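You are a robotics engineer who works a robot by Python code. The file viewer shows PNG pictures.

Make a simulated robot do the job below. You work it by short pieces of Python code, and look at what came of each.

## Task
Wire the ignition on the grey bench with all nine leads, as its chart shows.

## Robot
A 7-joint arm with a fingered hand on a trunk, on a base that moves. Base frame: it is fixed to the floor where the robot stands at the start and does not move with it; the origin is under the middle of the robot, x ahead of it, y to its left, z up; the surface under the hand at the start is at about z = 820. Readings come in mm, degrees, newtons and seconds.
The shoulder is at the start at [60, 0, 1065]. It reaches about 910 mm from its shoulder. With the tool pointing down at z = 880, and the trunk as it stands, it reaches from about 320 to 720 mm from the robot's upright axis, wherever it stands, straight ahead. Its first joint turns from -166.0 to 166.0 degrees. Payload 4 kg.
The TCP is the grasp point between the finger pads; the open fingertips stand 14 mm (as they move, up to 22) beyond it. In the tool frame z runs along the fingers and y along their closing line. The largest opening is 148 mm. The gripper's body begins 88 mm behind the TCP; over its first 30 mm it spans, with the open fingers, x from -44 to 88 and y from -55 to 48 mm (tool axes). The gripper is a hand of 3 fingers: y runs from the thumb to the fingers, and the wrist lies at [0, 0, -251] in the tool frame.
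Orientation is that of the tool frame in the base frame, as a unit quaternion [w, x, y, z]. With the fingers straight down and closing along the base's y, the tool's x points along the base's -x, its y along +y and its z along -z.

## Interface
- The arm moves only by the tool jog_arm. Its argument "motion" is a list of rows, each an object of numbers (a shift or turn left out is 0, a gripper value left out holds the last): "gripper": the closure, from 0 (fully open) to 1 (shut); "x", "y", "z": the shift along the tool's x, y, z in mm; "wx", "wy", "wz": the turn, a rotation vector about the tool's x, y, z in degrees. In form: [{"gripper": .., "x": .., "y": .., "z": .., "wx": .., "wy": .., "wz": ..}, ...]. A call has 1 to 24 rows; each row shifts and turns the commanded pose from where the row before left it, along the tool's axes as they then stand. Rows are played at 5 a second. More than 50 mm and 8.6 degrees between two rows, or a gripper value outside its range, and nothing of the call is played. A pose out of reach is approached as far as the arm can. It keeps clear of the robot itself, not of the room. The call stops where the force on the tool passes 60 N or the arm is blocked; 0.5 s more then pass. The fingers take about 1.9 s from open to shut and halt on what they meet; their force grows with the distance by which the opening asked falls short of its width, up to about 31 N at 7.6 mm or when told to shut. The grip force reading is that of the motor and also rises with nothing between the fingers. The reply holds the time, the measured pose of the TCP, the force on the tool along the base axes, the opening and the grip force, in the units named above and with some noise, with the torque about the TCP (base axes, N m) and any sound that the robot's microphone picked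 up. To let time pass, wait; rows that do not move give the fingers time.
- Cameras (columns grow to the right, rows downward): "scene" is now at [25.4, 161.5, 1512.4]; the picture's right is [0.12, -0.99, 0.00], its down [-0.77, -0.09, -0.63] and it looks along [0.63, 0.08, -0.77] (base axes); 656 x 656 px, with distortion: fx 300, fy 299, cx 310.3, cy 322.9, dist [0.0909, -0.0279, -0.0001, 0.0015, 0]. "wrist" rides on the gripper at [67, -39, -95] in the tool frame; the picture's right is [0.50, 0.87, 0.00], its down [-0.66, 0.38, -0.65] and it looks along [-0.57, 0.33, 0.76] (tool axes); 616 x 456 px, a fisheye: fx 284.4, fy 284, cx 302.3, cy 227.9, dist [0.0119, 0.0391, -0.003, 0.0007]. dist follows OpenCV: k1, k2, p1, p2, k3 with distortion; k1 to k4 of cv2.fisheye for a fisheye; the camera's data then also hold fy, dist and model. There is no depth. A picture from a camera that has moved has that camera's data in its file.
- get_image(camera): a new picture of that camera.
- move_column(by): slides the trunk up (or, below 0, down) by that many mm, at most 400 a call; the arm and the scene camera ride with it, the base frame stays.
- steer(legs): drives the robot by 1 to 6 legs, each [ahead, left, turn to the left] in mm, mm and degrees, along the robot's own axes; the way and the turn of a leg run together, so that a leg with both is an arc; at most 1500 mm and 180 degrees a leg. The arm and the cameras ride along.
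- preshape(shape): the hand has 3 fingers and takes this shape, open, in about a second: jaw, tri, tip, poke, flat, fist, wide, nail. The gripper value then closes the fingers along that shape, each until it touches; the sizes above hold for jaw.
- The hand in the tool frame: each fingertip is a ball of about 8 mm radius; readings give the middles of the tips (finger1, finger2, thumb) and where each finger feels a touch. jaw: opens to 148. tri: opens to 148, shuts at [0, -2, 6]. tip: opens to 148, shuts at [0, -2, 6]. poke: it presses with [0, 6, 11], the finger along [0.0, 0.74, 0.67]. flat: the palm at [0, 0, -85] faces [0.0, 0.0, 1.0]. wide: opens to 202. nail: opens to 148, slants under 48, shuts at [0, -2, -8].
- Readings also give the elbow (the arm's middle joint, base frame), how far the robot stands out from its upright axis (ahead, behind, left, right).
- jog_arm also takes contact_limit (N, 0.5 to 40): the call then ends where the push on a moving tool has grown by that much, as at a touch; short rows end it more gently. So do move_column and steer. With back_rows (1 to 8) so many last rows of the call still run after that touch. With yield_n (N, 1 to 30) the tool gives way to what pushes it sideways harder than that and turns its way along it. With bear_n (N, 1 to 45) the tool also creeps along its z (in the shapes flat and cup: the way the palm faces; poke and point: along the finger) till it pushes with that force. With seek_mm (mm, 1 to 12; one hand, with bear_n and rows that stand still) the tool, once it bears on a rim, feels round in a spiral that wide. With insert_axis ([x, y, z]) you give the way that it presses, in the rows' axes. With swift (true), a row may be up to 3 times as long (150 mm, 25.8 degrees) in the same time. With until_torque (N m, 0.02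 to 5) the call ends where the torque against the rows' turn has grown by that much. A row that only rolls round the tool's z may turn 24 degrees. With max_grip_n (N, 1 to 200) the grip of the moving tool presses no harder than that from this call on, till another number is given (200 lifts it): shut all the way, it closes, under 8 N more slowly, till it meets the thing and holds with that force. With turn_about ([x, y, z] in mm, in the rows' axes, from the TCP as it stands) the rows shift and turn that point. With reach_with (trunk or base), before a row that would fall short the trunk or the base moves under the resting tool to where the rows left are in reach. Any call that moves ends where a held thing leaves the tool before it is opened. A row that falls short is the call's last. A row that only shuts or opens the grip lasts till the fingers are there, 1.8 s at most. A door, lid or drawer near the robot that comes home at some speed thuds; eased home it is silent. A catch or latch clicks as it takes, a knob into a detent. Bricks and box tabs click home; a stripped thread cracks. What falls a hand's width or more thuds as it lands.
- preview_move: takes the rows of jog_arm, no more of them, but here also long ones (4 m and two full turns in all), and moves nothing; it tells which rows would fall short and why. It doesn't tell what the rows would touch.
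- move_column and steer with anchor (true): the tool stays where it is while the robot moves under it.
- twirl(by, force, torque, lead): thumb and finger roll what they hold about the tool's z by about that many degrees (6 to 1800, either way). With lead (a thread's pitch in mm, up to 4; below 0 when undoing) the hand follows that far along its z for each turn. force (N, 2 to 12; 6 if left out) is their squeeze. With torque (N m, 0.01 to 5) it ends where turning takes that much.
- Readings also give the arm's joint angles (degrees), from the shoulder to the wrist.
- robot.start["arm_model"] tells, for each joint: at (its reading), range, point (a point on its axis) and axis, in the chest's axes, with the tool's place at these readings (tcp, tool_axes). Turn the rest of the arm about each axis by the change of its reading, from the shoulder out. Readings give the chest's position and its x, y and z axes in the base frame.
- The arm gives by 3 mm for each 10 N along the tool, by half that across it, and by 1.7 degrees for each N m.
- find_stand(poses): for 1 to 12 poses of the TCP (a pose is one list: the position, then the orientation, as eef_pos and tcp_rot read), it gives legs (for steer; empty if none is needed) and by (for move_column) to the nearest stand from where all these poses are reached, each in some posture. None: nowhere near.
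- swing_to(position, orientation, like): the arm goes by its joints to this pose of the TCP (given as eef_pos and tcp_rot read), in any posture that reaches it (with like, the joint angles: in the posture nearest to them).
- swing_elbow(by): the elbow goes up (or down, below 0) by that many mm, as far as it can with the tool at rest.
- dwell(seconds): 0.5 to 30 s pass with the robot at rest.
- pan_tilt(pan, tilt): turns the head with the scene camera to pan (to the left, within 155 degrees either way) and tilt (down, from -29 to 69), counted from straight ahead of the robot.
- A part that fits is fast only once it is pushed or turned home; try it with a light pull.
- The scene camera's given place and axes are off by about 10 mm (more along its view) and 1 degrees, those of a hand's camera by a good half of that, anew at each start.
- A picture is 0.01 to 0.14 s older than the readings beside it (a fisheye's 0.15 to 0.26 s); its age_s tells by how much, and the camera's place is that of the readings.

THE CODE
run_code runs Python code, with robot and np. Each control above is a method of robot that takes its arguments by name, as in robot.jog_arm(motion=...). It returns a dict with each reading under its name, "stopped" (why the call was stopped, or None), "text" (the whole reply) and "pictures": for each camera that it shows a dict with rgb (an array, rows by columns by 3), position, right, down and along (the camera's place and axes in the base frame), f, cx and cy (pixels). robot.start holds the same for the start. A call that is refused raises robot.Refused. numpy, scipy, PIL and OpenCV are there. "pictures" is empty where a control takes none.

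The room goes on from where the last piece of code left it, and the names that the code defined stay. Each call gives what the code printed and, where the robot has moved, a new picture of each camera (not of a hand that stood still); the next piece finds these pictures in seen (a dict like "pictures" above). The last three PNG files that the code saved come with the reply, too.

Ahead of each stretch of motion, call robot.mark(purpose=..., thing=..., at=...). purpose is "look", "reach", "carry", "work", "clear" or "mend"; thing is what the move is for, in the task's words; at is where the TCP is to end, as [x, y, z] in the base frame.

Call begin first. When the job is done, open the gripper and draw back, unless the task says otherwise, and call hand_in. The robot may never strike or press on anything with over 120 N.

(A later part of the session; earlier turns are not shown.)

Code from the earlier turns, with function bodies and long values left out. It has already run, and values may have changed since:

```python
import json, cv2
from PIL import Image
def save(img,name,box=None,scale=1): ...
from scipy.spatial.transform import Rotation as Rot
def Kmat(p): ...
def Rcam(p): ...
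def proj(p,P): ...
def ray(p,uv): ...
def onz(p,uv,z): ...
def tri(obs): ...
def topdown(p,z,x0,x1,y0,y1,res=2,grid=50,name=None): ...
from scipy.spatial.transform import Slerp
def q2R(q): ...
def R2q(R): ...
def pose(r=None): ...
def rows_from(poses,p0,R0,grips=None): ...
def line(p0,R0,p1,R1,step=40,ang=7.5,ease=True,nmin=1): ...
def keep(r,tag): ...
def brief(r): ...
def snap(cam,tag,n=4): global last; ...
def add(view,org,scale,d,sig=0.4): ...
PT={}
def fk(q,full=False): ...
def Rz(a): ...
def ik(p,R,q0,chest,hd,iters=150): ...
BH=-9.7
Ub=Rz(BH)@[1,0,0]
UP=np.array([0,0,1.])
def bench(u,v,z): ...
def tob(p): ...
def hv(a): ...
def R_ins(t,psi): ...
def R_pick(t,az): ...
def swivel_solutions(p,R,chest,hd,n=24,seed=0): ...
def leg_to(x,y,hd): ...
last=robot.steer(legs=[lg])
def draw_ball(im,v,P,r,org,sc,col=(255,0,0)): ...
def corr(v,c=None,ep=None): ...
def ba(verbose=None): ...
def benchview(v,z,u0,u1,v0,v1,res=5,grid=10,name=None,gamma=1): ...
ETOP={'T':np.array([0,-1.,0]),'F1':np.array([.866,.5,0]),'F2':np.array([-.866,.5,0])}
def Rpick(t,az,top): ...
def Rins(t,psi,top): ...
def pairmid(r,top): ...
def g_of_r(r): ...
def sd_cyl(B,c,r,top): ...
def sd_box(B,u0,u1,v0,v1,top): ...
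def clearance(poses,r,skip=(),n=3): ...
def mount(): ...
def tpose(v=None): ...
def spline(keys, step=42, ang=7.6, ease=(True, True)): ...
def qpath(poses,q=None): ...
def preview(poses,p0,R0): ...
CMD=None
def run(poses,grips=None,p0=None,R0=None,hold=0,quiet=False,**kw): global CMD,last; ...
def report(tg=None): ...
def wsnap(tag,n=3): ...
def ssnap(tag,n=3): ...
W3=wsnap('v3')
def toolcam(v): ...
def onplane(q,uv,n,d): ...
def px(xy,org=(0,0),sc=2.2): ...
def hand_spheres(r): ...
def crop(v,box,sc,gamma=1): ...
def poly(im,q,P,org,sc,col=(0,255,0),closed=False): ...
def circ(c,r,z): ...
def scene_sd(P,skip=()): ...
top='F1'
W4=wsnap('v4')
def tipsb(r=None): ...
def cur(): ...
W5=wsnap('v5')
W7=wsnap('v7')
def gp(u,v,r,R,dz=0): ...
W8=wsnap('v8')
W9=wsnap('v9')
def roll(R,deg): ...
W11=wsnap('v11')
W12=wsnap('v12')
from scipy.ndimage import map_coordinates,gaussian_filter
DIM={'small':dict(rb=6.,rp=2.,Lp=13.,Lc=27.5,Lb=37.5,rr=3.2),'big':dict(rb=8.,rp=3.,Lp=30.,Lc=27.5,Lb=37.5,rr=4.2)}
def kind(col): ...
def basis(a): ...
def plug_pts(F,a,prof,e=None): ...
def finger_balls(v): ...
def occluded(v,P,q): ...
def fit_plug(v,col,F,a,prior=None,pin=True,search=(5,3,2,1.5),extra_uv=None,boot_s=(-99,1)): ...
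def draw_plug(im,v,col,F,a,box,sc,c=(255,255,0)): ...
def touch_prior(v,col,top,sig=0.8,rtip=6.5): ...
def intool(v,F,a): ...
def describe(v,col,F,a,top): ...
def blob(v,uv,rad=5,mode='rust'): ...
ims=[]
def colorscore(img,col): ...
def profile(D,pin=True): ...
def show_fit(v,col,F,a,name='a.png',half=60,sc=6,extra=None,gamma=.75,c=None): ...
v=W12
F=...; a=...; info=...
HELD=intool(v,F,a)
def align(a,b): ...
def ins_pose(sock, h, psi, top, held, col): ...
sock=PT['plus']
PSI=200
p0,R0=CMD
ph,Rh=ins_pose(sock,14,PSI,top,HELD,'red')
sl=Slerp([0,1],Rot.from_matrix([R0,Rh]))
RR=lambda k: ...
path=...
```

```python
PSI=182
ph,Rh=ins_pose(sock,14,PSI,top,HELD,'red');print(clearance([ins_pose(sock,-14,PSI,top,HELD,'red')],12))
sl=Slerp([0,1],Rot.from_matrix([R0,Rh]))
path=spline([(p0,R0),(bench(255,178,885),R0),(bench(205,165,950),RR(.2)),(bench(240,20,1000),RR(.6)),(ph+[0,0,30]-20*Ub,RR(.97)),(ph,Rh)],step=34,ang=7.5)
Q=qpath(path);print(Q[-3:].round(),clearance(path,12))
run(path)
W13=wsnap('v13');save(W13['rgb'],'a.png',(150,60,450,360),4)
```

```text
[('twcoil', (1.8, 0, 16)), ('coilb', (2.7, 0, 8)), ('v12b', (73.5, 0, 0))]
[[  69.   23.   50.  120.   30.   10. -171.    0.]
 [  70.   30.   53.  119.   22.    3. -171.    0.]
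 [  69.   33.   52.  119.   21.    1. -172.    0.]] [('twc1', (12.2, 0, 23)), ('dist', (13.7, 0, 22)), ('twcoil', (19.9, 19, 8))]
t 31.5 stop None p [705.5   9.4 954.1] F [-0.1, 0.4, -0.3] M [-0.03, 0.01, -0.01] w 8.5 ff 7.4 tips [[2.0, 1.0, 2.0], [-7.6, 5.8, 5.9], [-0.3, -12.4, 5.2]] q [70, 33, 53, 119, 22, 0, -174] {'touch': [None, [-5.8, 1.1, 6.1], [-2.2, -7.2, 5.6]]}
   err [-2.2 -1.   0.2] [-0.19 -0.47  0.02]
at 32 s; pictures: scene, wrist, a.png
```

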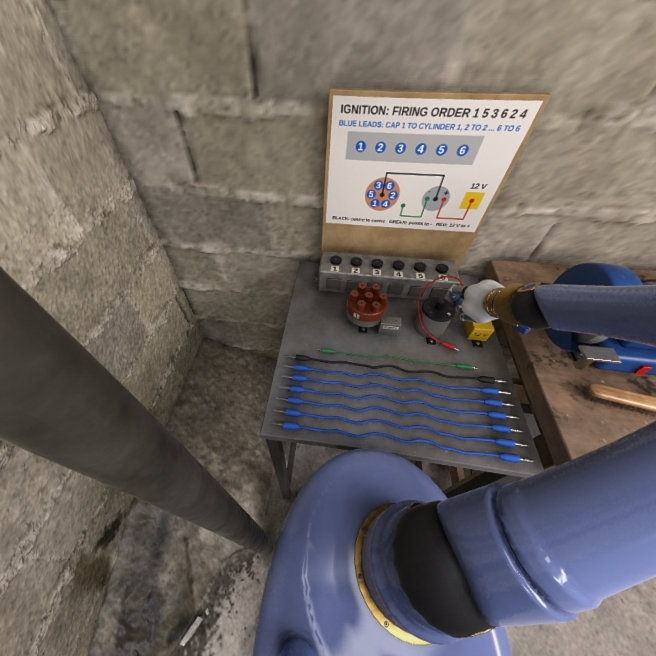

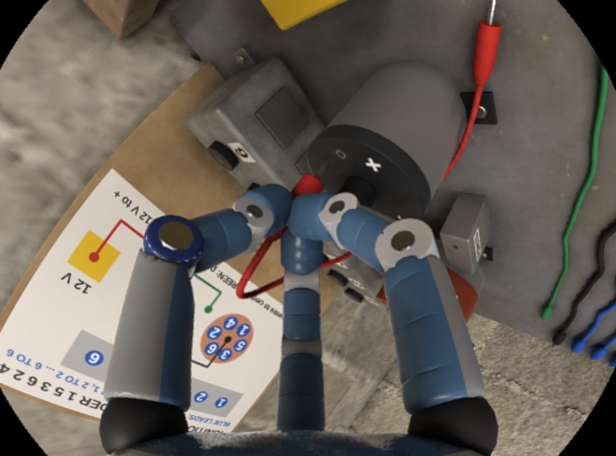

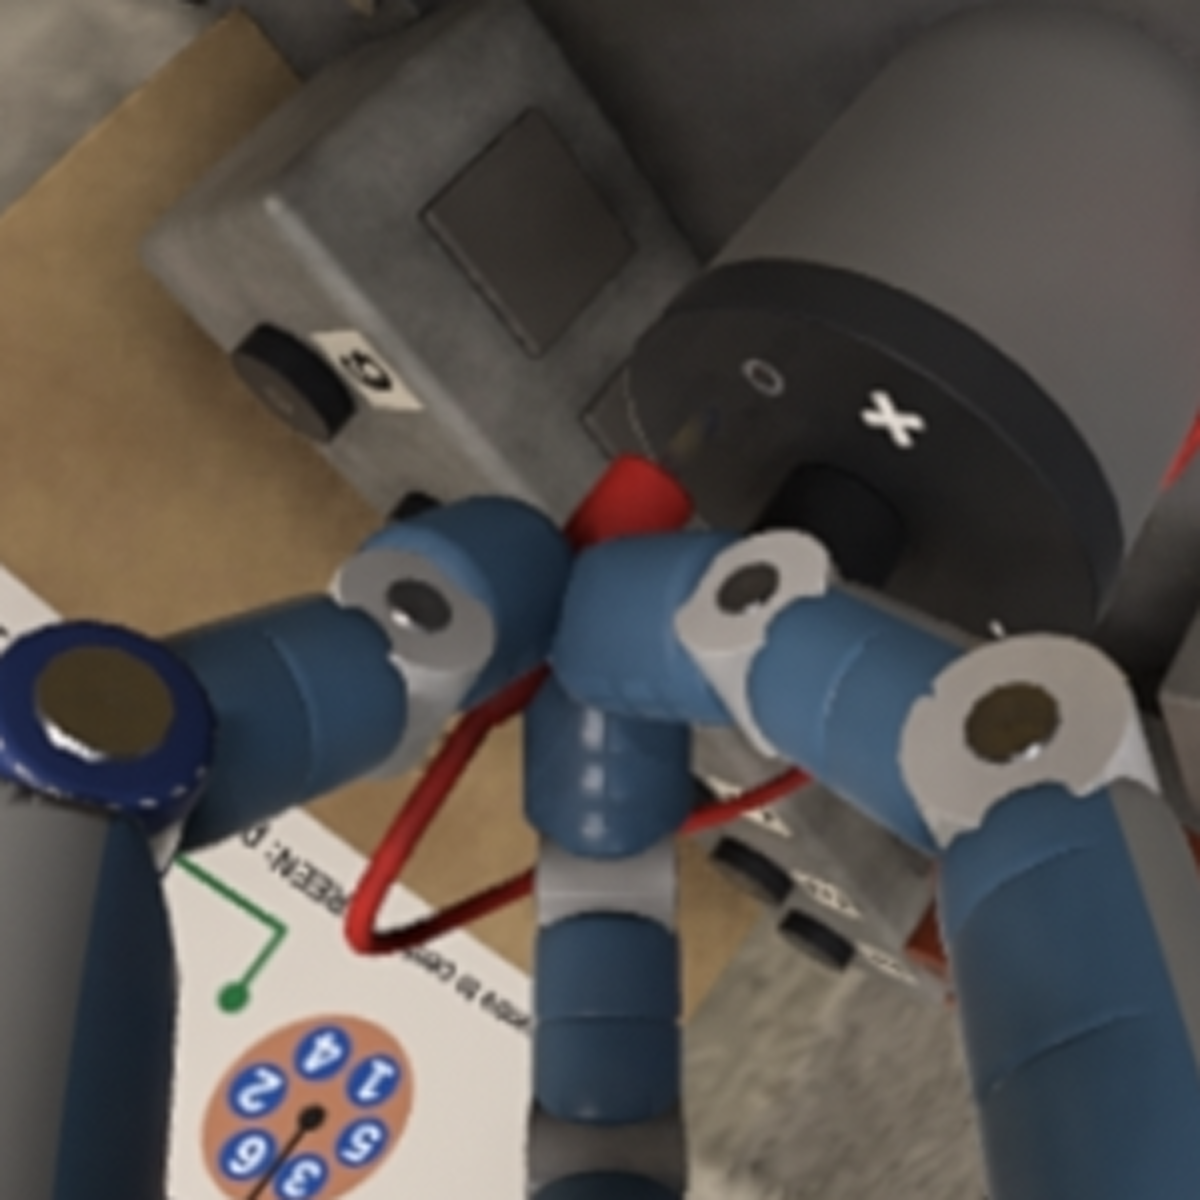

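```python
def enh(v,box,sc,lo=1,hi=99,gamma=.8):
    im=crop(v,box,sc).astype(np.float32);a_,b_=np.percentile(im,[lo,hi]);return (np.clip((im-a_)/(b_-a_),0,1)**gamma*255).astype(np.uint8)
W13=wsnap('v13',8);S13=ssnap('v13',4)
box=(290,135,370,215);Image.fromarray(enh(W13,box,12,1,85)).save('a.png')
save(S13['rgb'],'b.png',(395,255,515,375),8)
add(W13,(150,60),4,{'plus':(762,377),'z6':(280,398)},0.4);add(W13,(0,0),1,{'scoil':(481.5,110)},0.9)
ba(['plus','z6','scoil','v12','coil','minus'])
```

```text
cal {'wrist': array([ 0.33, -1.85, -4.24,  0.03, -0.22,  0.39]), 'scene': array([10.29,  7.03,  7.12, -0.37,  0.52, -0.46])} sd [0.61 0.72 1.09 0.15 0.11 0.13] rms 0.58 EP {0: array([-2.51,  2.85,  1.33,  0.01, -0.11, -0.01])}
dv [('v9', [-0.18, -0.97, 0.02, 0.05, -0.01, 0.0]), ('v11', [0.34, 0.02, 0.19, -0.0, 0.02, -0.0]), ('v13', [-0.13, -0.34, 0.17, 0.02, -0.0, -0.01])]
coil [726.1  37.1 930. ] b [ 355.1 -115.3] sd [1.1 0.7 1.3] [1.0, 1.2, 0.1]
minus [730.5  64.8 904.9] b [354.8 -87.3] sd [1.  0.6 1.3] [1.0, 0.6, 0.1, 0.6]
plus [721.3   9.3 904.9] b [ 355.1 -143.5] sd [0.9 0.7 0.9] [1.3, 1.2, 0.1, 0.7]
scoil [675.6  45.3 823.5] b [ 304.  -115.7] sd [1.  0.7 1.2] [1.4, 0.4, 0.8, 0.4, 0.7, 2.2]
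v12 [705.3 -81.7 870. ] b [ 354.6 -235.9] sd [1.2 0.9 1.4] [1.3, 0.4, 0.7, 0.4]
z6 [874.7 -16.5 913.8] b [ 510.6 -143.1] sd [1.3 0.8 1. ] [1.1, 0.8, 0.2, 0.7, 0.4]
at 32 s; pictures: a.png, b.png
```

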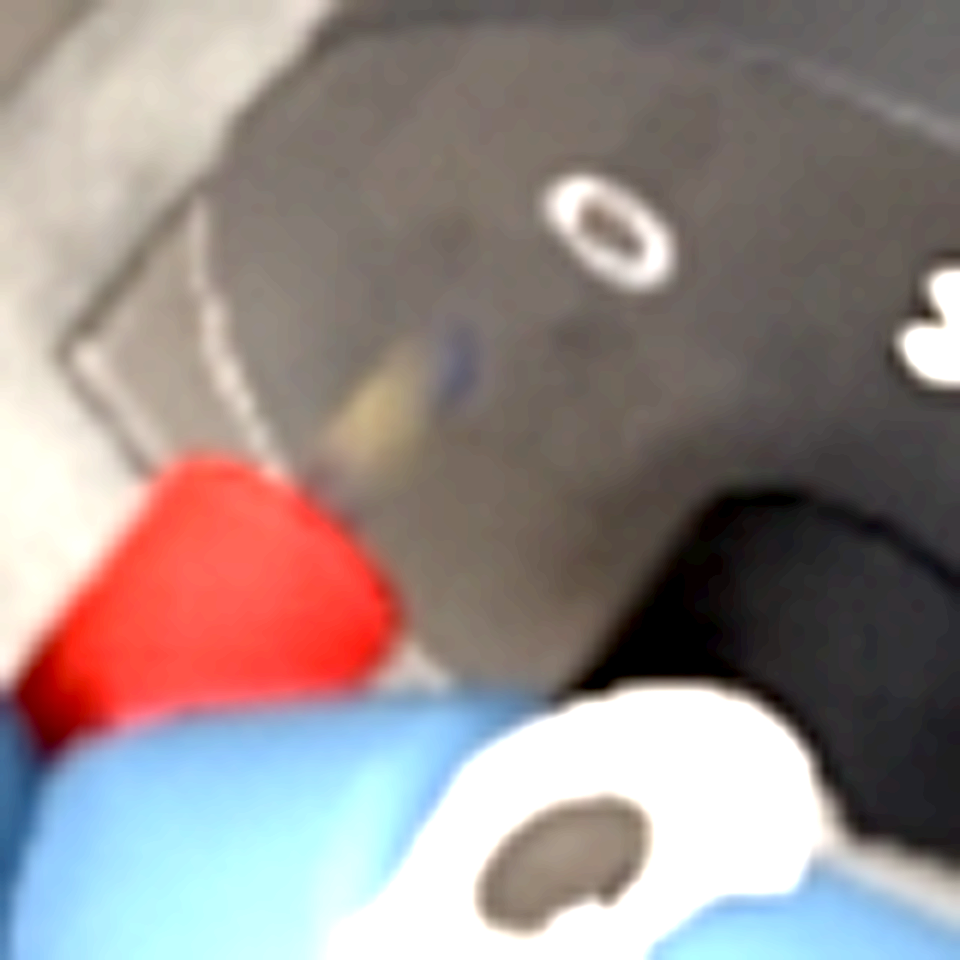

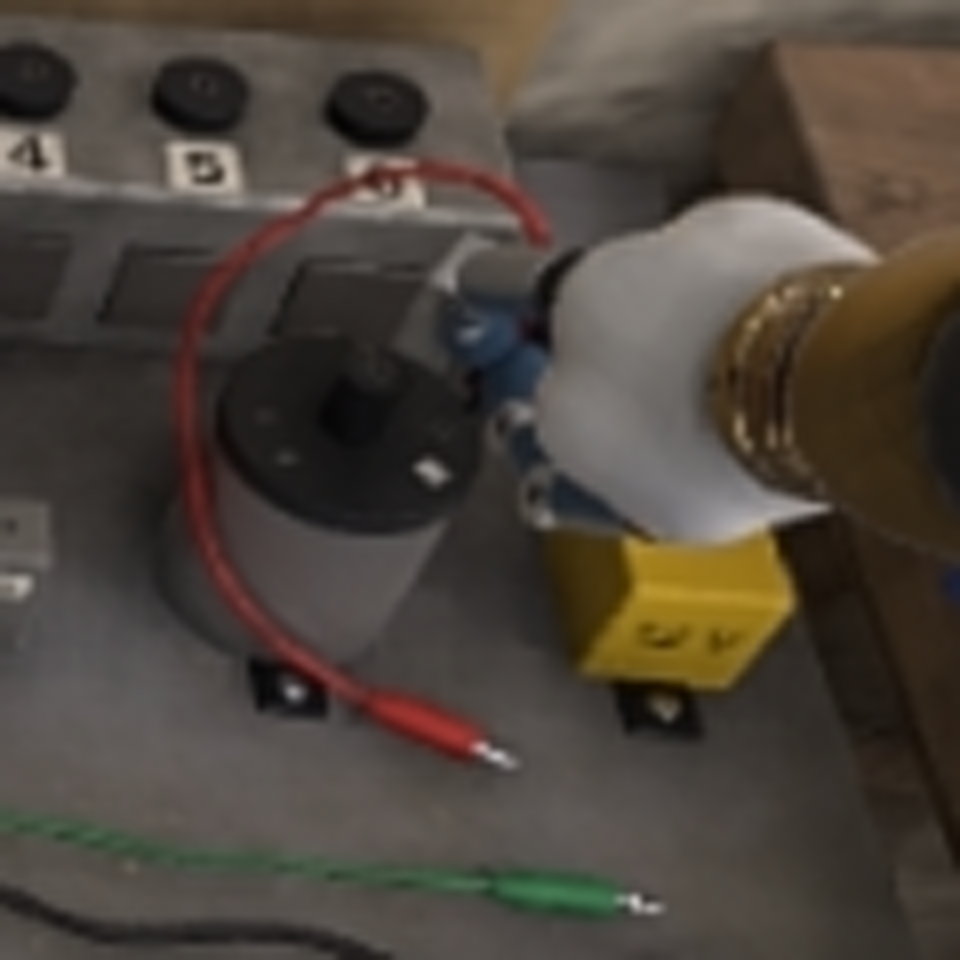

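```python
def inworld(v,held): return v['tcp']+v['R']@held[0],v['R']@held[1]
def touch_pts_prior(v,col,touch,sig=1.0):
    rb=DIM[kind(col)]['rb'];P=[v['tcp']+v['R']@np.array(t) for t in touch if t is not None]
    return lambda F,a:np.array([(np.linalg.norm(np.cross(p-F,a))-rb+1)/sig for p in P])
def sock_draw(v,sock,F,a,col):
    def ex(im,box,sc):
        q=corr(v);poly(im,q,circ(sock,2.5 if kind(col)=='small' else 3.5,sock[2]),box,sc,(0,255,0));poly(im,q,[sock,sock+UP*60],box,sc,(0,255,0))
    return ex
v=W13;F,a=inworld(v,HELD)
F,a,info=fit_plug(v,'red',F,a,touch_prior(v,'red','F1'),extra_uv=[(14,px((470,335),(290,135),12)),(-36.3,px((476,722),(150,60),4))]);print(info,'tip-sock',F+14*a-PT['plus'],a);describe(v,'red',F,a,'F1')
show_fit(v,'red',F,a,extra=sock_draw(v,PT['plus'],F,a,'red'),sc=8,gamma=.6);HELD=intool(v,F,a)
print('socket by this view',onz(corr(v),px((609,232),(290,135),12),PT['plus'][2])-PT['plus'])
```

```text
(31, 0.48) tip-sock [-2.25 -3.02 10.55] [-0.04 -0.01 -1.  ]
F_tool [ 8.   1.6 27.3] t 41.9 skew 5.3 marks [21.1, 23.7, 24.5] dist [15.1, 12.5, 12.3]
box (np.int64(241), np.int64(136), np.int64(361), np.int64(256)) sc 8
socket by this view [-0.    0.48  0.  ]
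at 32 s; pictures: a.png
```

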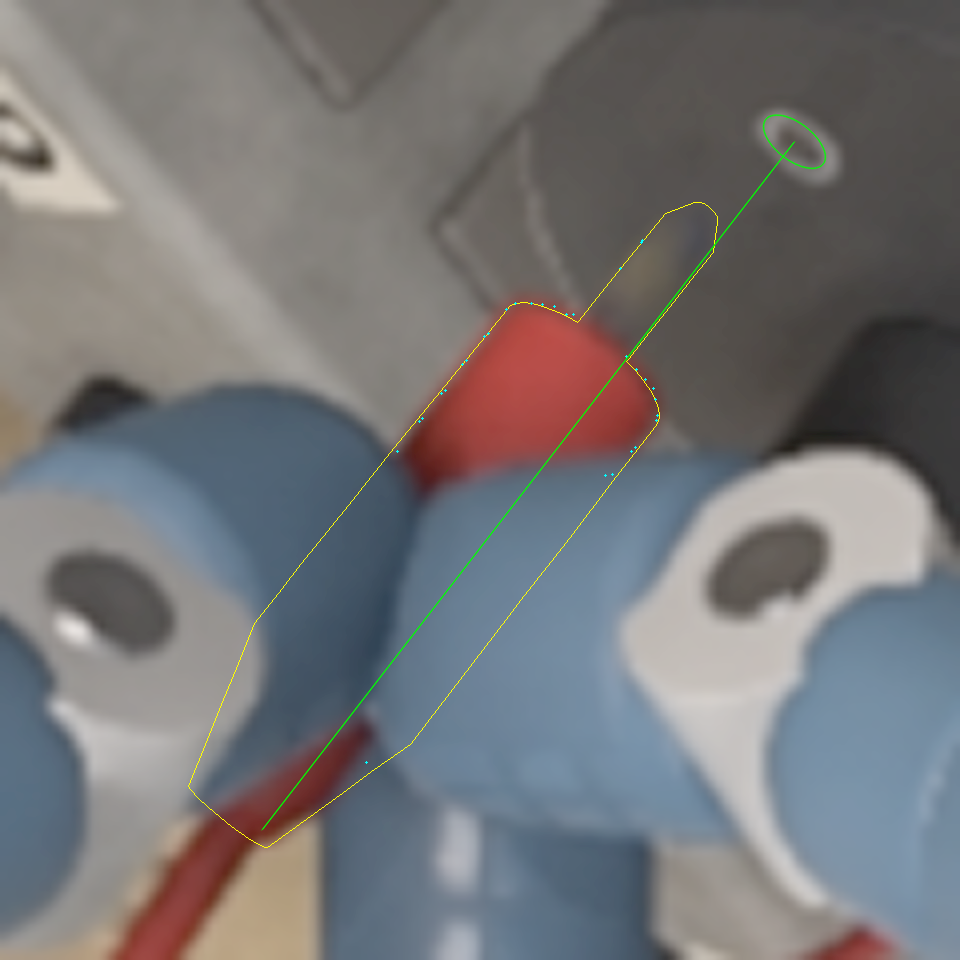

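```python
def servo(v,F,a,col,sock,h,fix=1.0,n=2,**kw):
    # relative move that puts the tip h over the socket (as seen in view v) and the plug upright
    p0,R0=v['tcp'],v['R'];Lp=DIM[kind(col)]['Lp'];tip=F+Lp*a
    A=Rot.from_rotvec(fix*Rot.from_matrix(align(a,-UP)).as_rotvec()).as_matrix()
    p1=sock+UP*h+A@(p0-tip);R1=A@R0
    ps=line(p0,R0,p1,R1,step=8,ang=4,ease=False,nmin=n)
    global CMD;old=CMD
    run(ps,None,p0,R0,**kw)
    if old is not None and CMD is not None: CMD=(old[0]+p1-p0,A@old[1])
sk=onz(corr(v),px((609,232),(290,135),12),PT['plus'][2])
servo(v,F,a,'red',sk,3.0)
W14=wsnap('v14',8);v=W14;F,a=inworld(v,HELD)
box=(290,135,370,215);im=enh(v,box,12,1,85);draw_plug(im,v,'red',F,a,box,12);sock_draw(v,PT['plus'],F,a,'red')(im,np.array(box),12);Image.fromarray(im).save('a.png')
```

```text
t 32.4 stop None p [707.9  10.3 944. ] F [-0.1, -0.1, 0.4] M [0.01, -0.01, 0.05] w 7.5 ff 4.1 tips [[3.4, 1.8, 3.0], [-9.0, 6.2, 5.3], [-0.5, -12.4, 6.0]] q [73, 38, 57, 121, 19, -4, -174] {'touch': [None, [-6.2, 0.7, 6.4], [-2.6, -6.9, 6.6]]}
   err [ 1.5 -1.9 -2. ] [0.08 0.3  0.03]
at 32 s; pictures: scene, wrist, a.png
```

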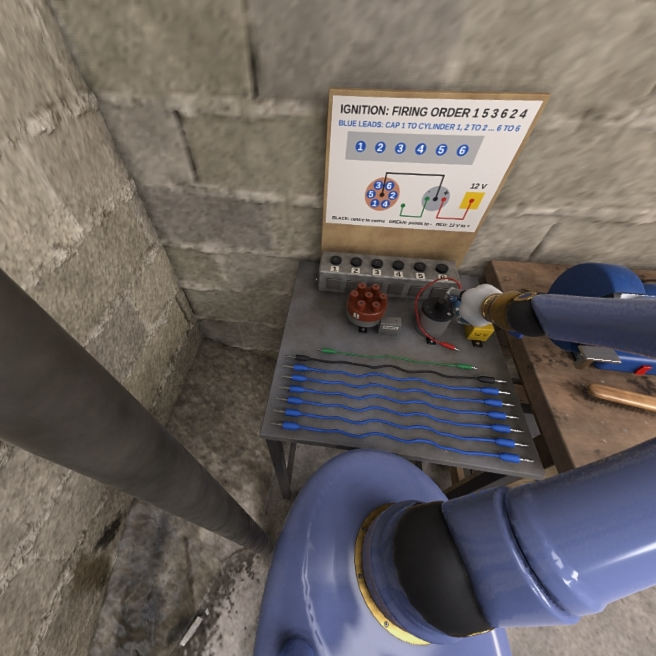

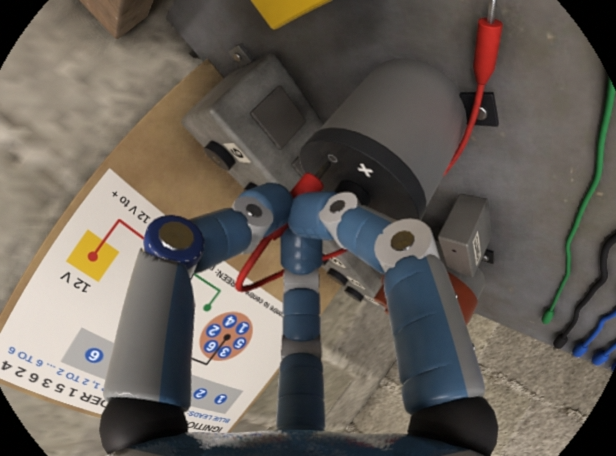

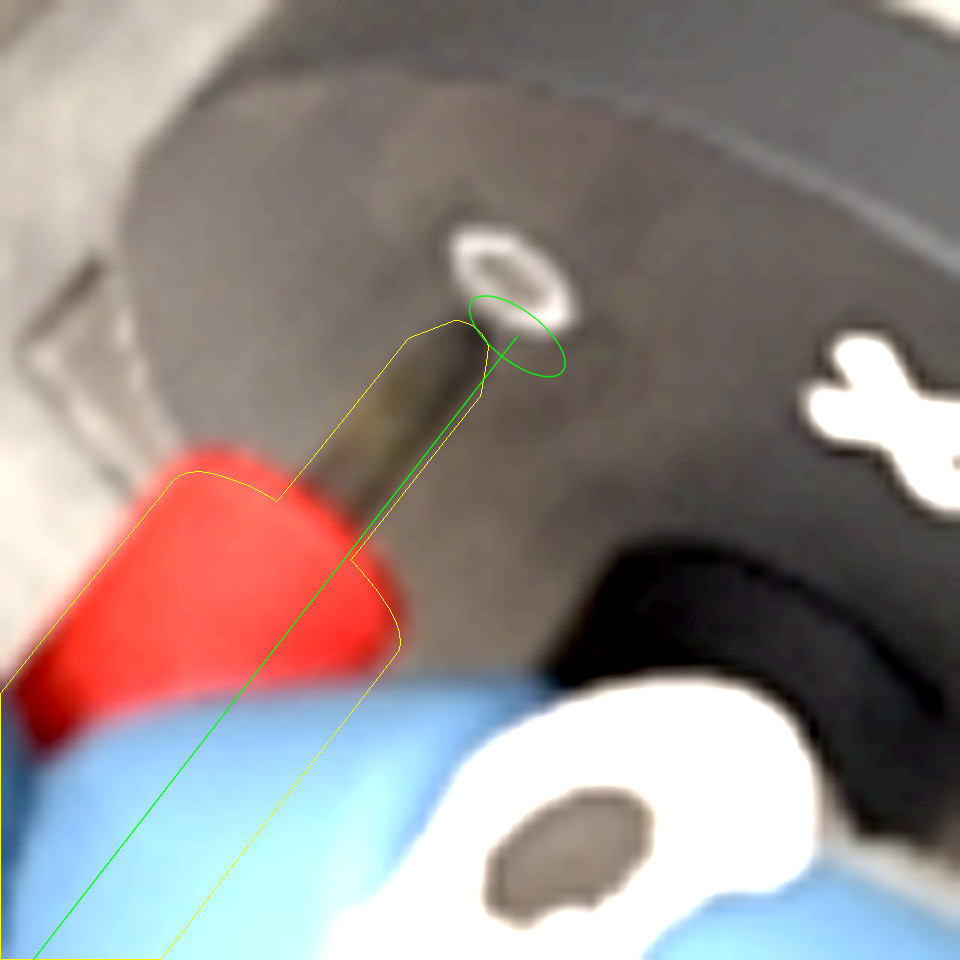

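```python
robot.mark(purpose='work',thing='red lead, coil plus',at=list(cur()[0]-[0,0,17]))
p0,R0=cur();pa=p0.copy()
run([(p0-[0,0,1.5*(i+1)],R0) for i in range(12)],None,p0,R0,contact_limit=2.0)
print(cur()[0]-pa)
W15=wsnap('v15',6);v=W15;F,a=inworld(v,HELD)
box=(280,135,370,225);im=enh(v,box,10,1,85);draw_plug(im,v,'red',F,a,box,10);sock_draw(v,PT['plus'],F,a,'red')(im,np.array(box),10);Image.fromarray(im).save('a.png')
```

```text
t 34.1 stop stopped in row 6: the force on the tool changed by as much as was asked; the commanded pose now lies on the row's line, as far along as the tool got p [707.1  13.  940.4] F [-0.2, 0.6, 0.9] M [-0.01, 0.0, 0.01] w 7.8 ff 4.9 tips [[3.4, 1.8, 3.0], [-9.0, 6.2, 5.3], [-0.5, -12.4, 6.0]] q [72, 38, 56, 121, 9, -5, -163] {'touch': [None, [-6.6, 0.7, 6.1], [-2.8, -7.4, 6.7]], 'stopped in row 6': "the force on the tool changed by as much as was asked; the commanded pose now lies on the row's line, as far along as the tool got"}
   err [-0.6  1.7 12.7] [ 0.01 -0.19  0.03]
[-0.63  1.3  -5.33]
at 34 s; pictures: scene, wrist, a.png
```

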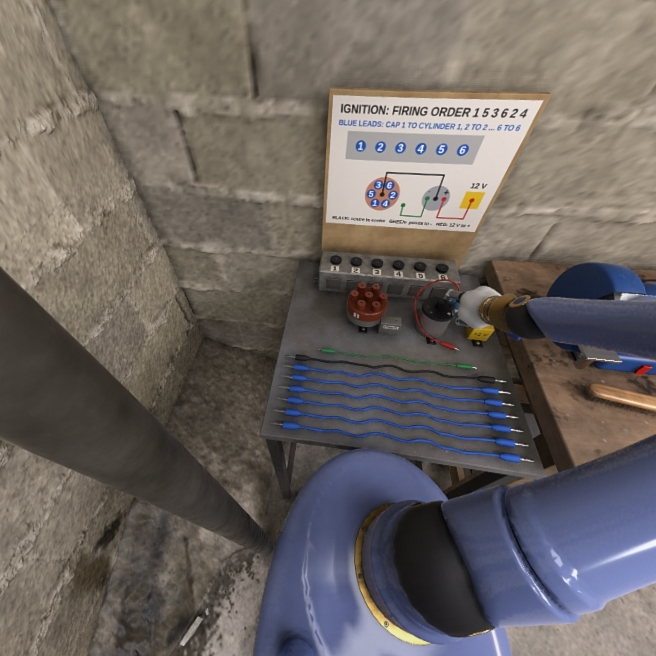

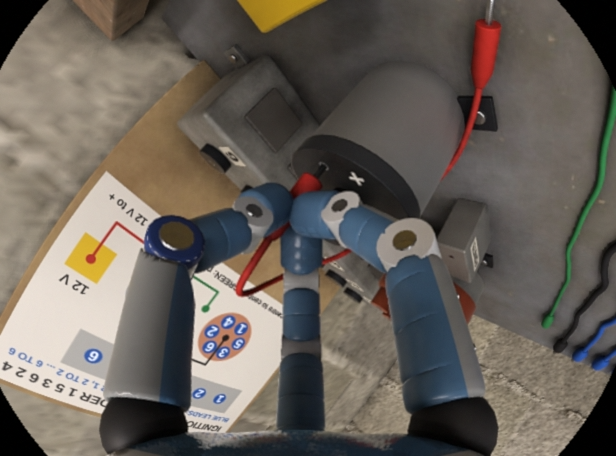

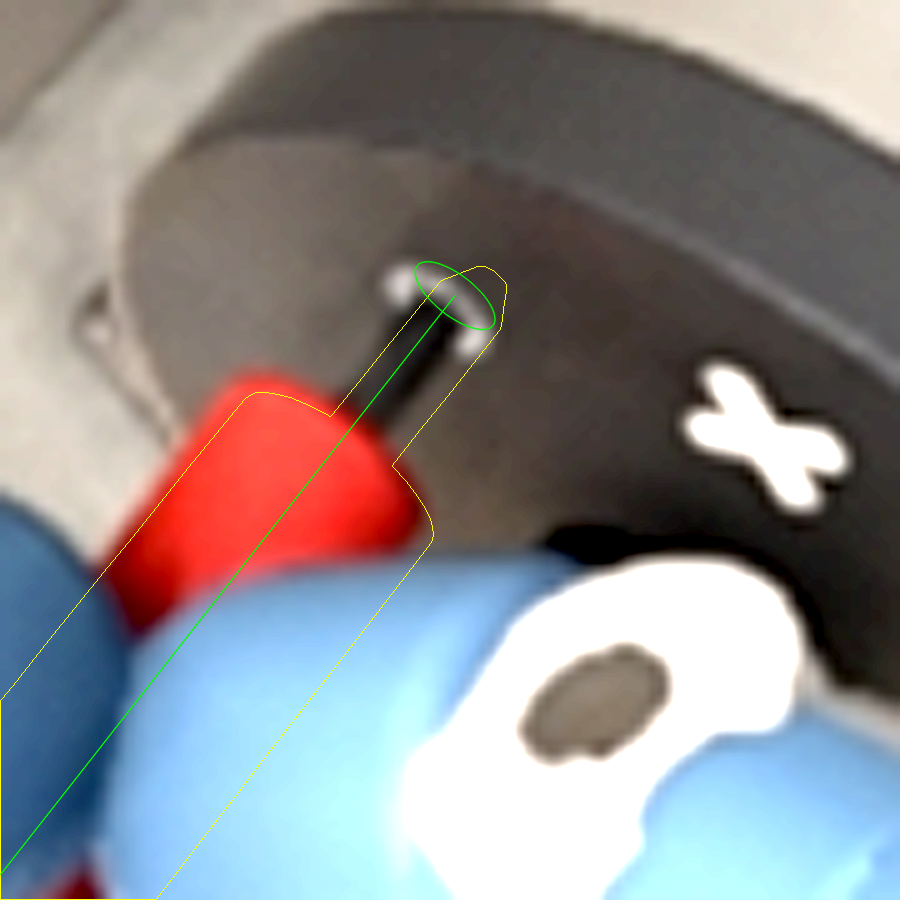

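```python
p0,R0=cur();pa=p0.copy()
run([(p0-[0,0,1.5*(i+1)],R0) for i in range(10)],None,p0,R0,contact_limit=8.0)
print(cur()[0]-pa,last['text'].split('\n')[-2:])
W16=wsnap('v16',6);v=W16;F,a=inworld(v,HELD)
box=(270,135,370,235);im=enh(v,box,9,1,85);draw_plug(im,v,'red',F,a,box,9);sock_draw(v,PT['plus'],F,a,'red')(im,np.array(box),9);Image.fromarray(im).save('a.png')
```

```text
t 36.4 stop stopped in row 9: the force on the tool changed by as much as was asked; the commanded pose now lies on the row's line, as far along as the tool got p [708.5  12.8 933.9] F [-0.8, 0.0, 2.6] M [-0.05, -0.07, 0.0] w 6.8 ff 10.7 tips [[2.1, 0.5, 1.3], [-8.7, 4.7, 4.8], [0.7, -11.3, 6.3]] q [70, 38, 53, 121, -7, -6, -148] {'touch': [None, [-6.7, 1.0, 7.2], [-2.0, -6.5, 6.5]], 'stopped in row 9': "the force on the tool changed by as much as was asked; the commanded pose now lies on the row's line, as far along as the tool got"}
   err [1.5 0.1 8.6] [-0.18 -0.16 -0.09]
[ 1.13  0.28 -6.59] ['head pan, tilt: [6.9, 50.7]', "stopped in row 9: the force on the tool changed by as much as was asked; the commanded pose now lies on the row's line, as far along as the tool got"]
at 36 s; pictures: scene, wrist, a.png
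```

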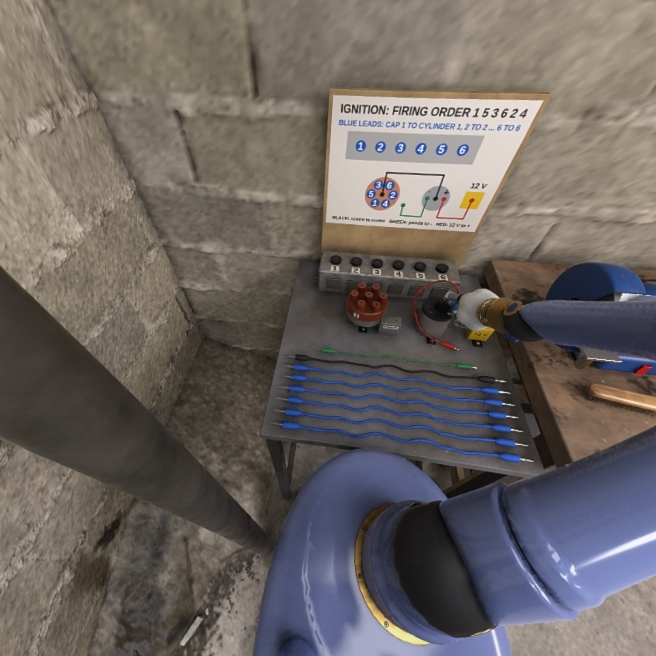

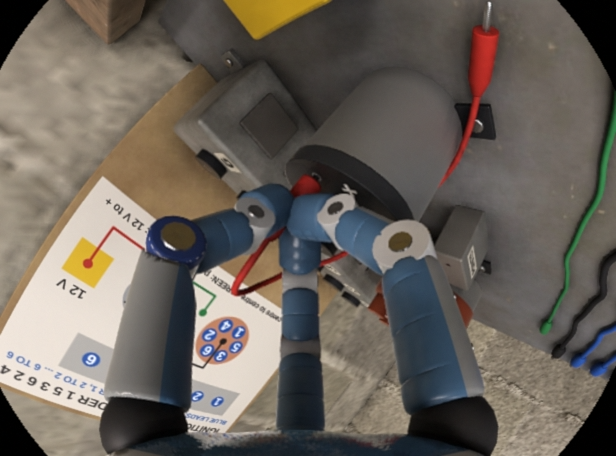

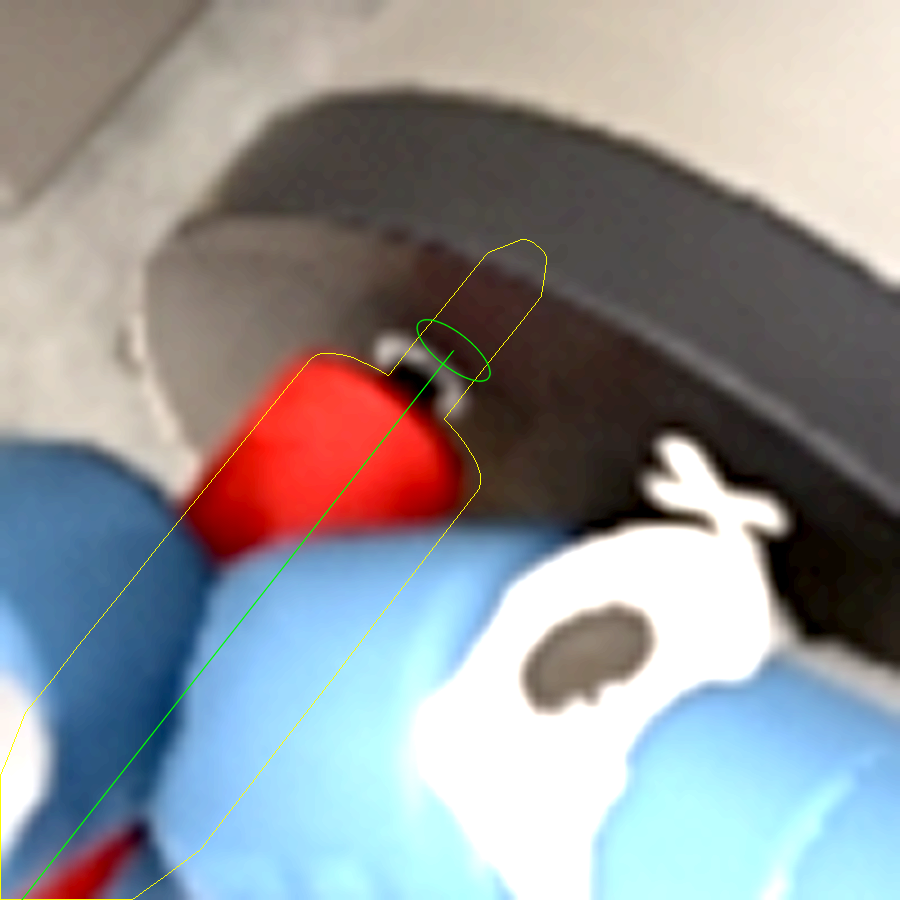

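```python
p0,R0=cur();pa=p0.copy()
run([(p0-[0,0,1.5*(i+1)],R0) for i in range(8)],None,p0,R0,contact_limit=14.0)
print(cur()[0]-pa,last['text'].split('\n')[-2:])
W17=wsnap('v17',6);v=W17;F,a=inworld(v,HELD)
box=(270,135,370,235);im=enh(v,box,9,1,85);draw_plug(im,v,'red',F,a,box,9);sock_draw(v,PT['plus'],F,a,'red')(im,np.array(box),9);Image.fromarray(im).save('a.png')
```

```text
t 38.3 stop None p [706.9  12.6 924.2] F [-6.3, 0.7, 13.2] M [0.05, -0.22, 0.05] w 6.2 ff 9.6 tips [[2.1, 0.5, 1.3], [-10.4, 3.5, 4.8], [0.1, -10.3, 5.2]] q [70, 39, 52, 121, -8, -7, -148] {'touch': [None, [-10.8, 2.8, 7.7], [-1.7, -7.0, 7.0]]}
   err [-1.3 -0.3  2.4] [-0.08 -0.39  0.07]
[-1.26 -0.48 -9.16] ['chest axes: [[0.9855, -0.1698, 0.0015], [0.1698, 0.9855, -0.0002], [-0.0015, 0.0004, 1.0]]', 'head pan, tilt: [6.9, 50.7]']
at 38 s; pictures: scene, wrist, a.png
```

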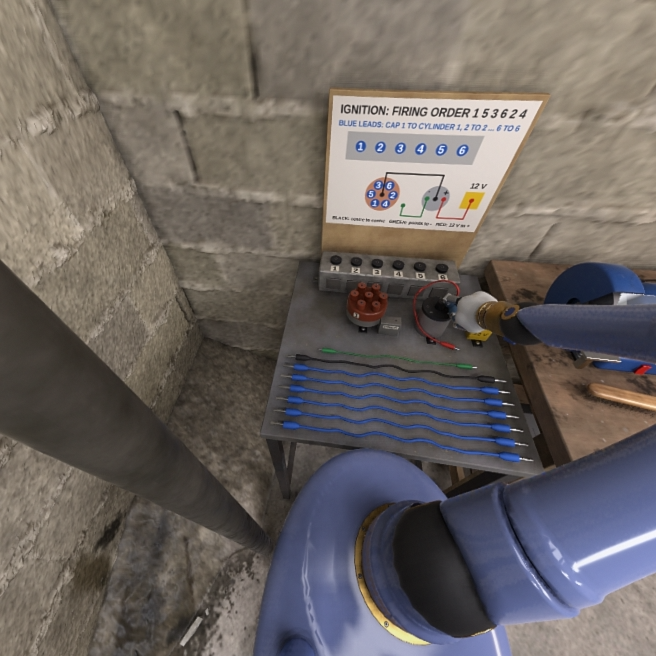

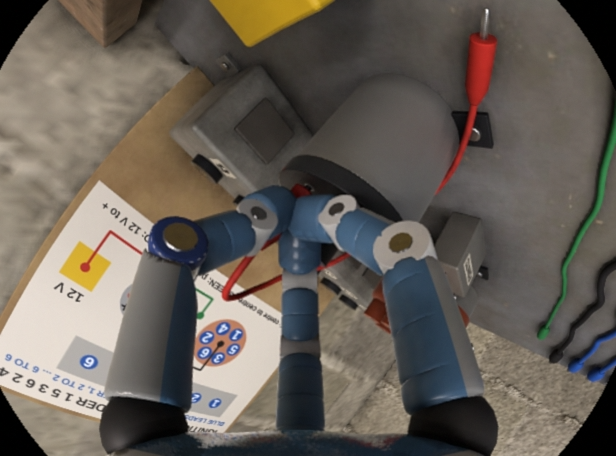

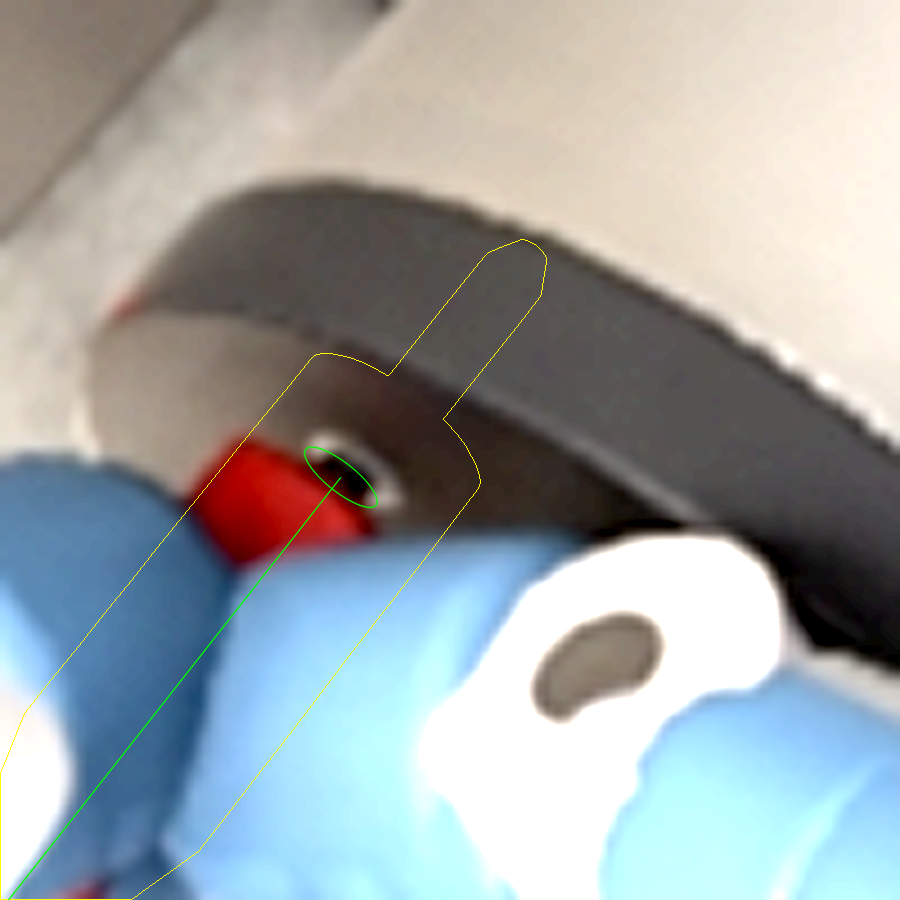

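```python
def plug_clear(poses,rs,sock,proud,col):
    D=DIM[kind(col)];out=[]
    for (p,R),r in zip(poses,rs):
        S=hand_spheres(r)[:24];P=S[:,:3]@R.T+p-sock;h=P[:,2]-proud;rad=np.hypot(P[:,0],P[:,1])
        hs=np.linspace(0,D['Lb'],30);rr=np.interp(hs,[0,D['Lc'],D['Lb']],[D['rb'],D['rb'],D['rr']])
        d=np.hypot(np.maximum(rad[:,None]-rr,0),h[:,None]-hs).min(1)-S[:,3];out.append(round(float(d.min()),1))
    return out
def tri_pose(sock,h,t,psi,top,off=0):
    R=Rins(t,BH+psi,top);return sock+UP*h-R@(np.array([0,0,6.])+off*ETOP[top]),R
p0,R0=cur();sock=PT['plus']
print([(p0+R0@t-sock).round(1) for t in np.array(last['fingertips'])])
keys=[(p0,R0),(p0+[0,0,5]+3*hv(BH+PSI),R0),(p0+[0,0,16]+2*hv(BH+PSI),R0),tri_pose(sock,35,62,165,top,-2),tri_pose(sock,33,80,152,top),tri_pose(sock,24,80,152,top)]
path=spline(keys,step=7,ang=7);rs=[15]+[19]*(len(path)-1)
print(len(path),plug_clear(path,rs,sock,4.5,'red'),clearance(path[2:],19),clearance([tri_pose(sock,19,80,152,top)],13));print(qpath(path)[::3].round());preview(path,p0,R0)
```

```text
[array([-14.9,   2.8,  17.3]), array([-5. , 10. , 22.7]), array([-8.4, -6.7, 19.3])]
12 [-0.1, 2.8, 4.0, 4.5, 4.5, 5.0, 4.5, 4.3, 4.2, 4.6, 4.7, 4.7] [('twcoil', (6.1, 9, 16)), ('coilb', (9.6, 0, 8)), ('v12b', (70.2, 9, 0))] [('twcoil', (4.0, 0, 17)), ('coilb', (8.7, 0, 8)), ('v12b', (70.1, 0, 0))]
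[[  70.   39.   52.  122.   -8.   -7. -148.    0.]
 [  61.   30.   44.  119.   -1.   -1. -144.    0.]
 [  16.   26.   -0.  105.    1.   21. -122.    0.]
 [  11.   35.   -6.   86.    2.   49. -109.    0.]]
every row is in reach
fingertips at the last pose, as now bent (base frame): [[720.0, 11.0, 928.0], [733.0, 12.0, 927.0], [721.0, 0.0, 927.0]]
at 38 s; pictures: scene, wrist
```

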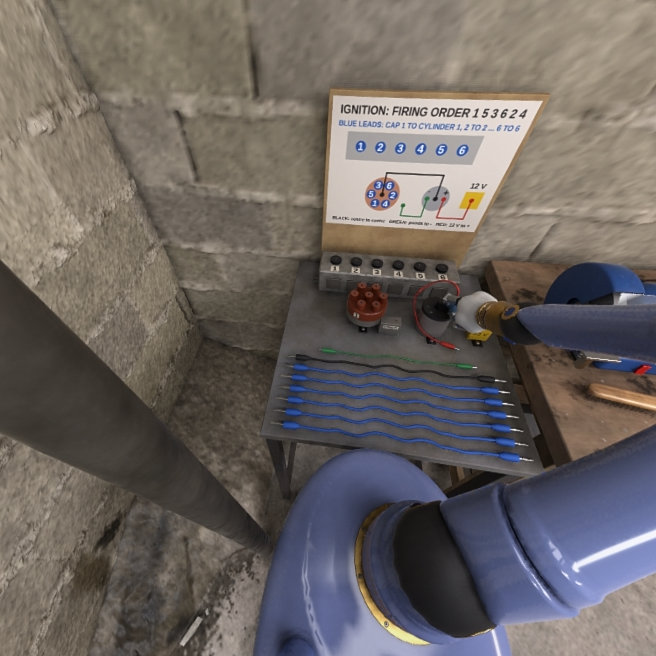

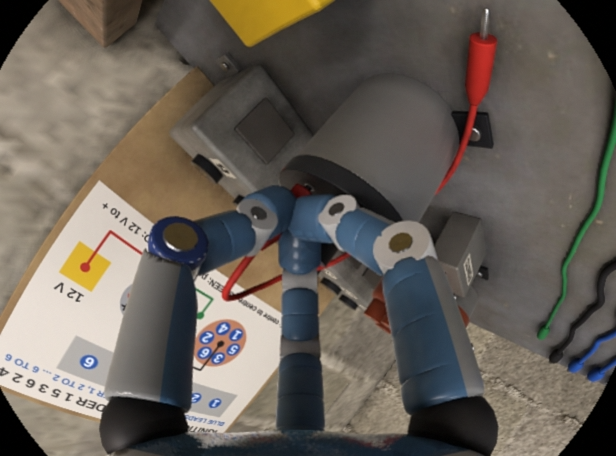

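```python
robot.mark(purpose='mend',thing='red lead, coil plus',at=list(keys[-1][0]))
path=[(p0,R0),(p0+[0,0,1],R0)]+spline([(p0+[0,0,1],R0)]+keys[1:],step=7,ang=4.5)
print(len(path));pc,Rc=CMD
run(path,[g_of_r(19)]*len(path),pc,Rc)
W18=wsnap('v18',4);v=W18
box=(220,130,390,300);im=enh(v,box,6,1,97);draw_plug(im,v,'red',sock+[0,0,4.5],-UP,box,6);Image.fromarray(im).save('a.png')
```

```text
18
t 42.1 stop None p [720.7   9.1 934.5] F [1.1, 0.0, 0.2] M [-0.01, -0.03, 0.01] w 22.9 ff 0.1 tips [[15.6, 8.8, 6.0], [-17.3, 10.1, 5.6], [0.3, -18.8, 6.3]] q [13, 36, -3, 85, -1, 49, -107] {}
   err [ 0.2 -0.9 -0.3] [-0.06  0.04 -0.06]
at 42 s; pictures: scene, wrist, a.png
```

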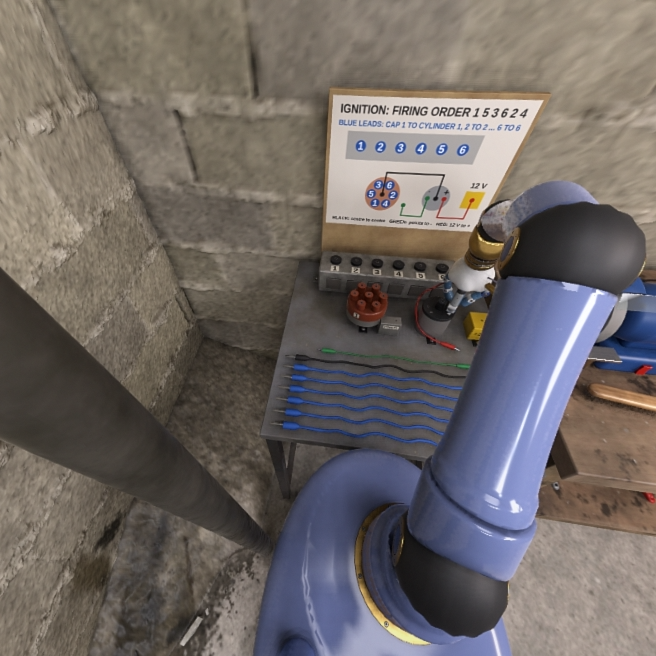

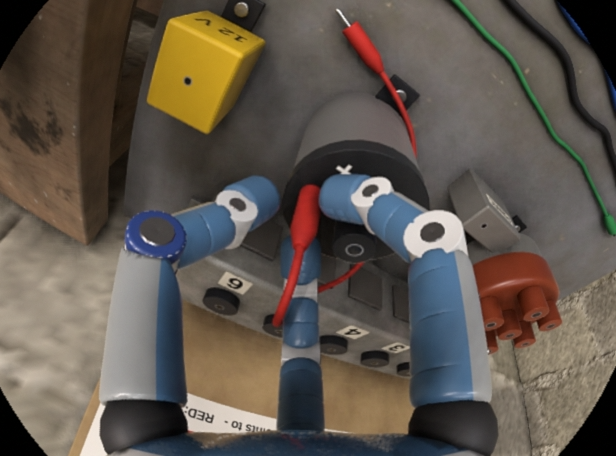

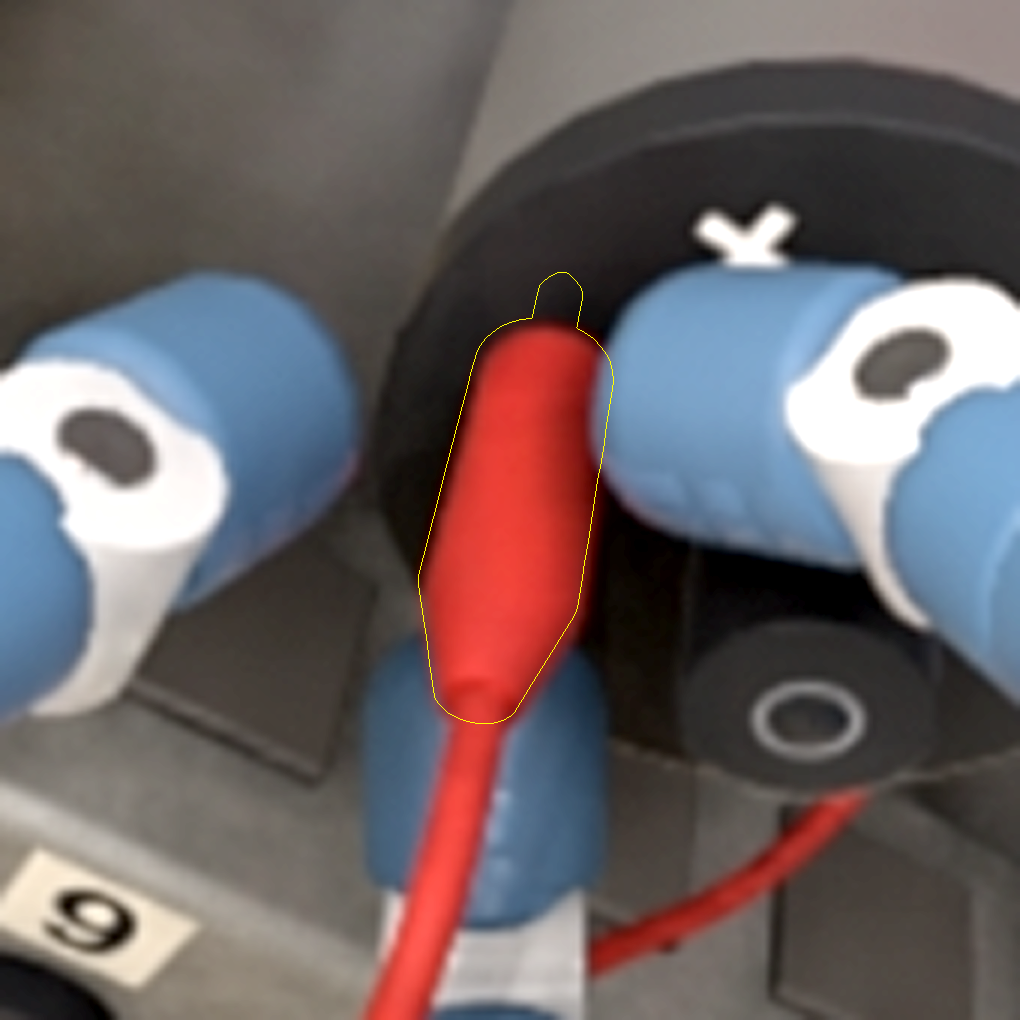

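```python
robot.mark(purpose='work',thing='red lead, coil plus',at=list(CMD[0]-[0,0,5]))
run([CMD],[1.0],hold=2,max_grip_n=200)
p0,R0=CMD;pa=cur()[0]
run([(p0-[0,0,1.5*(i+1)],R0) for i in range(8)],contact_limit=22.0)
print(cur()[0]-pa,last['text'].split('\n')[-2:])
W19=wsnap('v19',4);v=W19
box=(220,130,390,300);im=enh(v,box,6,1,97);draw_plug(im,v,'red',sock+[0,0,0],-UP,box,6);Image.fromarray(im).save('a.png')
```

```text
t 44.9 stop None p [721.7   7.2 932.3] F [-1.3, 1.1, -0.5] M [0.02, 0.07, 0.02] w 7.8 ff 21.9 tips [[9.9, 5.1, 5.0], [-9.6, 5.1, 5.5], [0.2, -8.8, 5.6]] q [13, 36, -3, 85, -1, 49, -107] {'mean force': [-0.41, 0.66, -0.09], 'touch': [[6.1, 4.2, 6.1], [-6.2, 3.0, 5.0], [-1.6, -4.0, 4.4]]}
   err [ 1.2 -2.8 -2.5] [-0.    0.11 -0.12]
t 46.9 stop None p [718.8   9.4 927.8] F [-0.7, -1.6, 13.0] M [0.05, 0.06, 0.05] w 8.3 ff 30.8 tips [[9.7, 4.5, 4.1], [-10.7, 2.3, 4.8], [-0.4, -7.0, 4.5]] q [13, 36, -3, 86, -1, 48, -107] {'touch': [[4.9, 4.0, 5.0], [-5.8, 3.7, 4.0], [-1.0, -3.3, 3.3]], 'heard': 'snap'}
   err [-1.7 -0.5  5. ] [-0.14 -0.22 -0.14]
[-1.65  1.09 -4.03] ['head pan, tilt: [6.9, 50.7]', 'heard: snap']
at 47 s; pictures: scene, wrist, a.png
```

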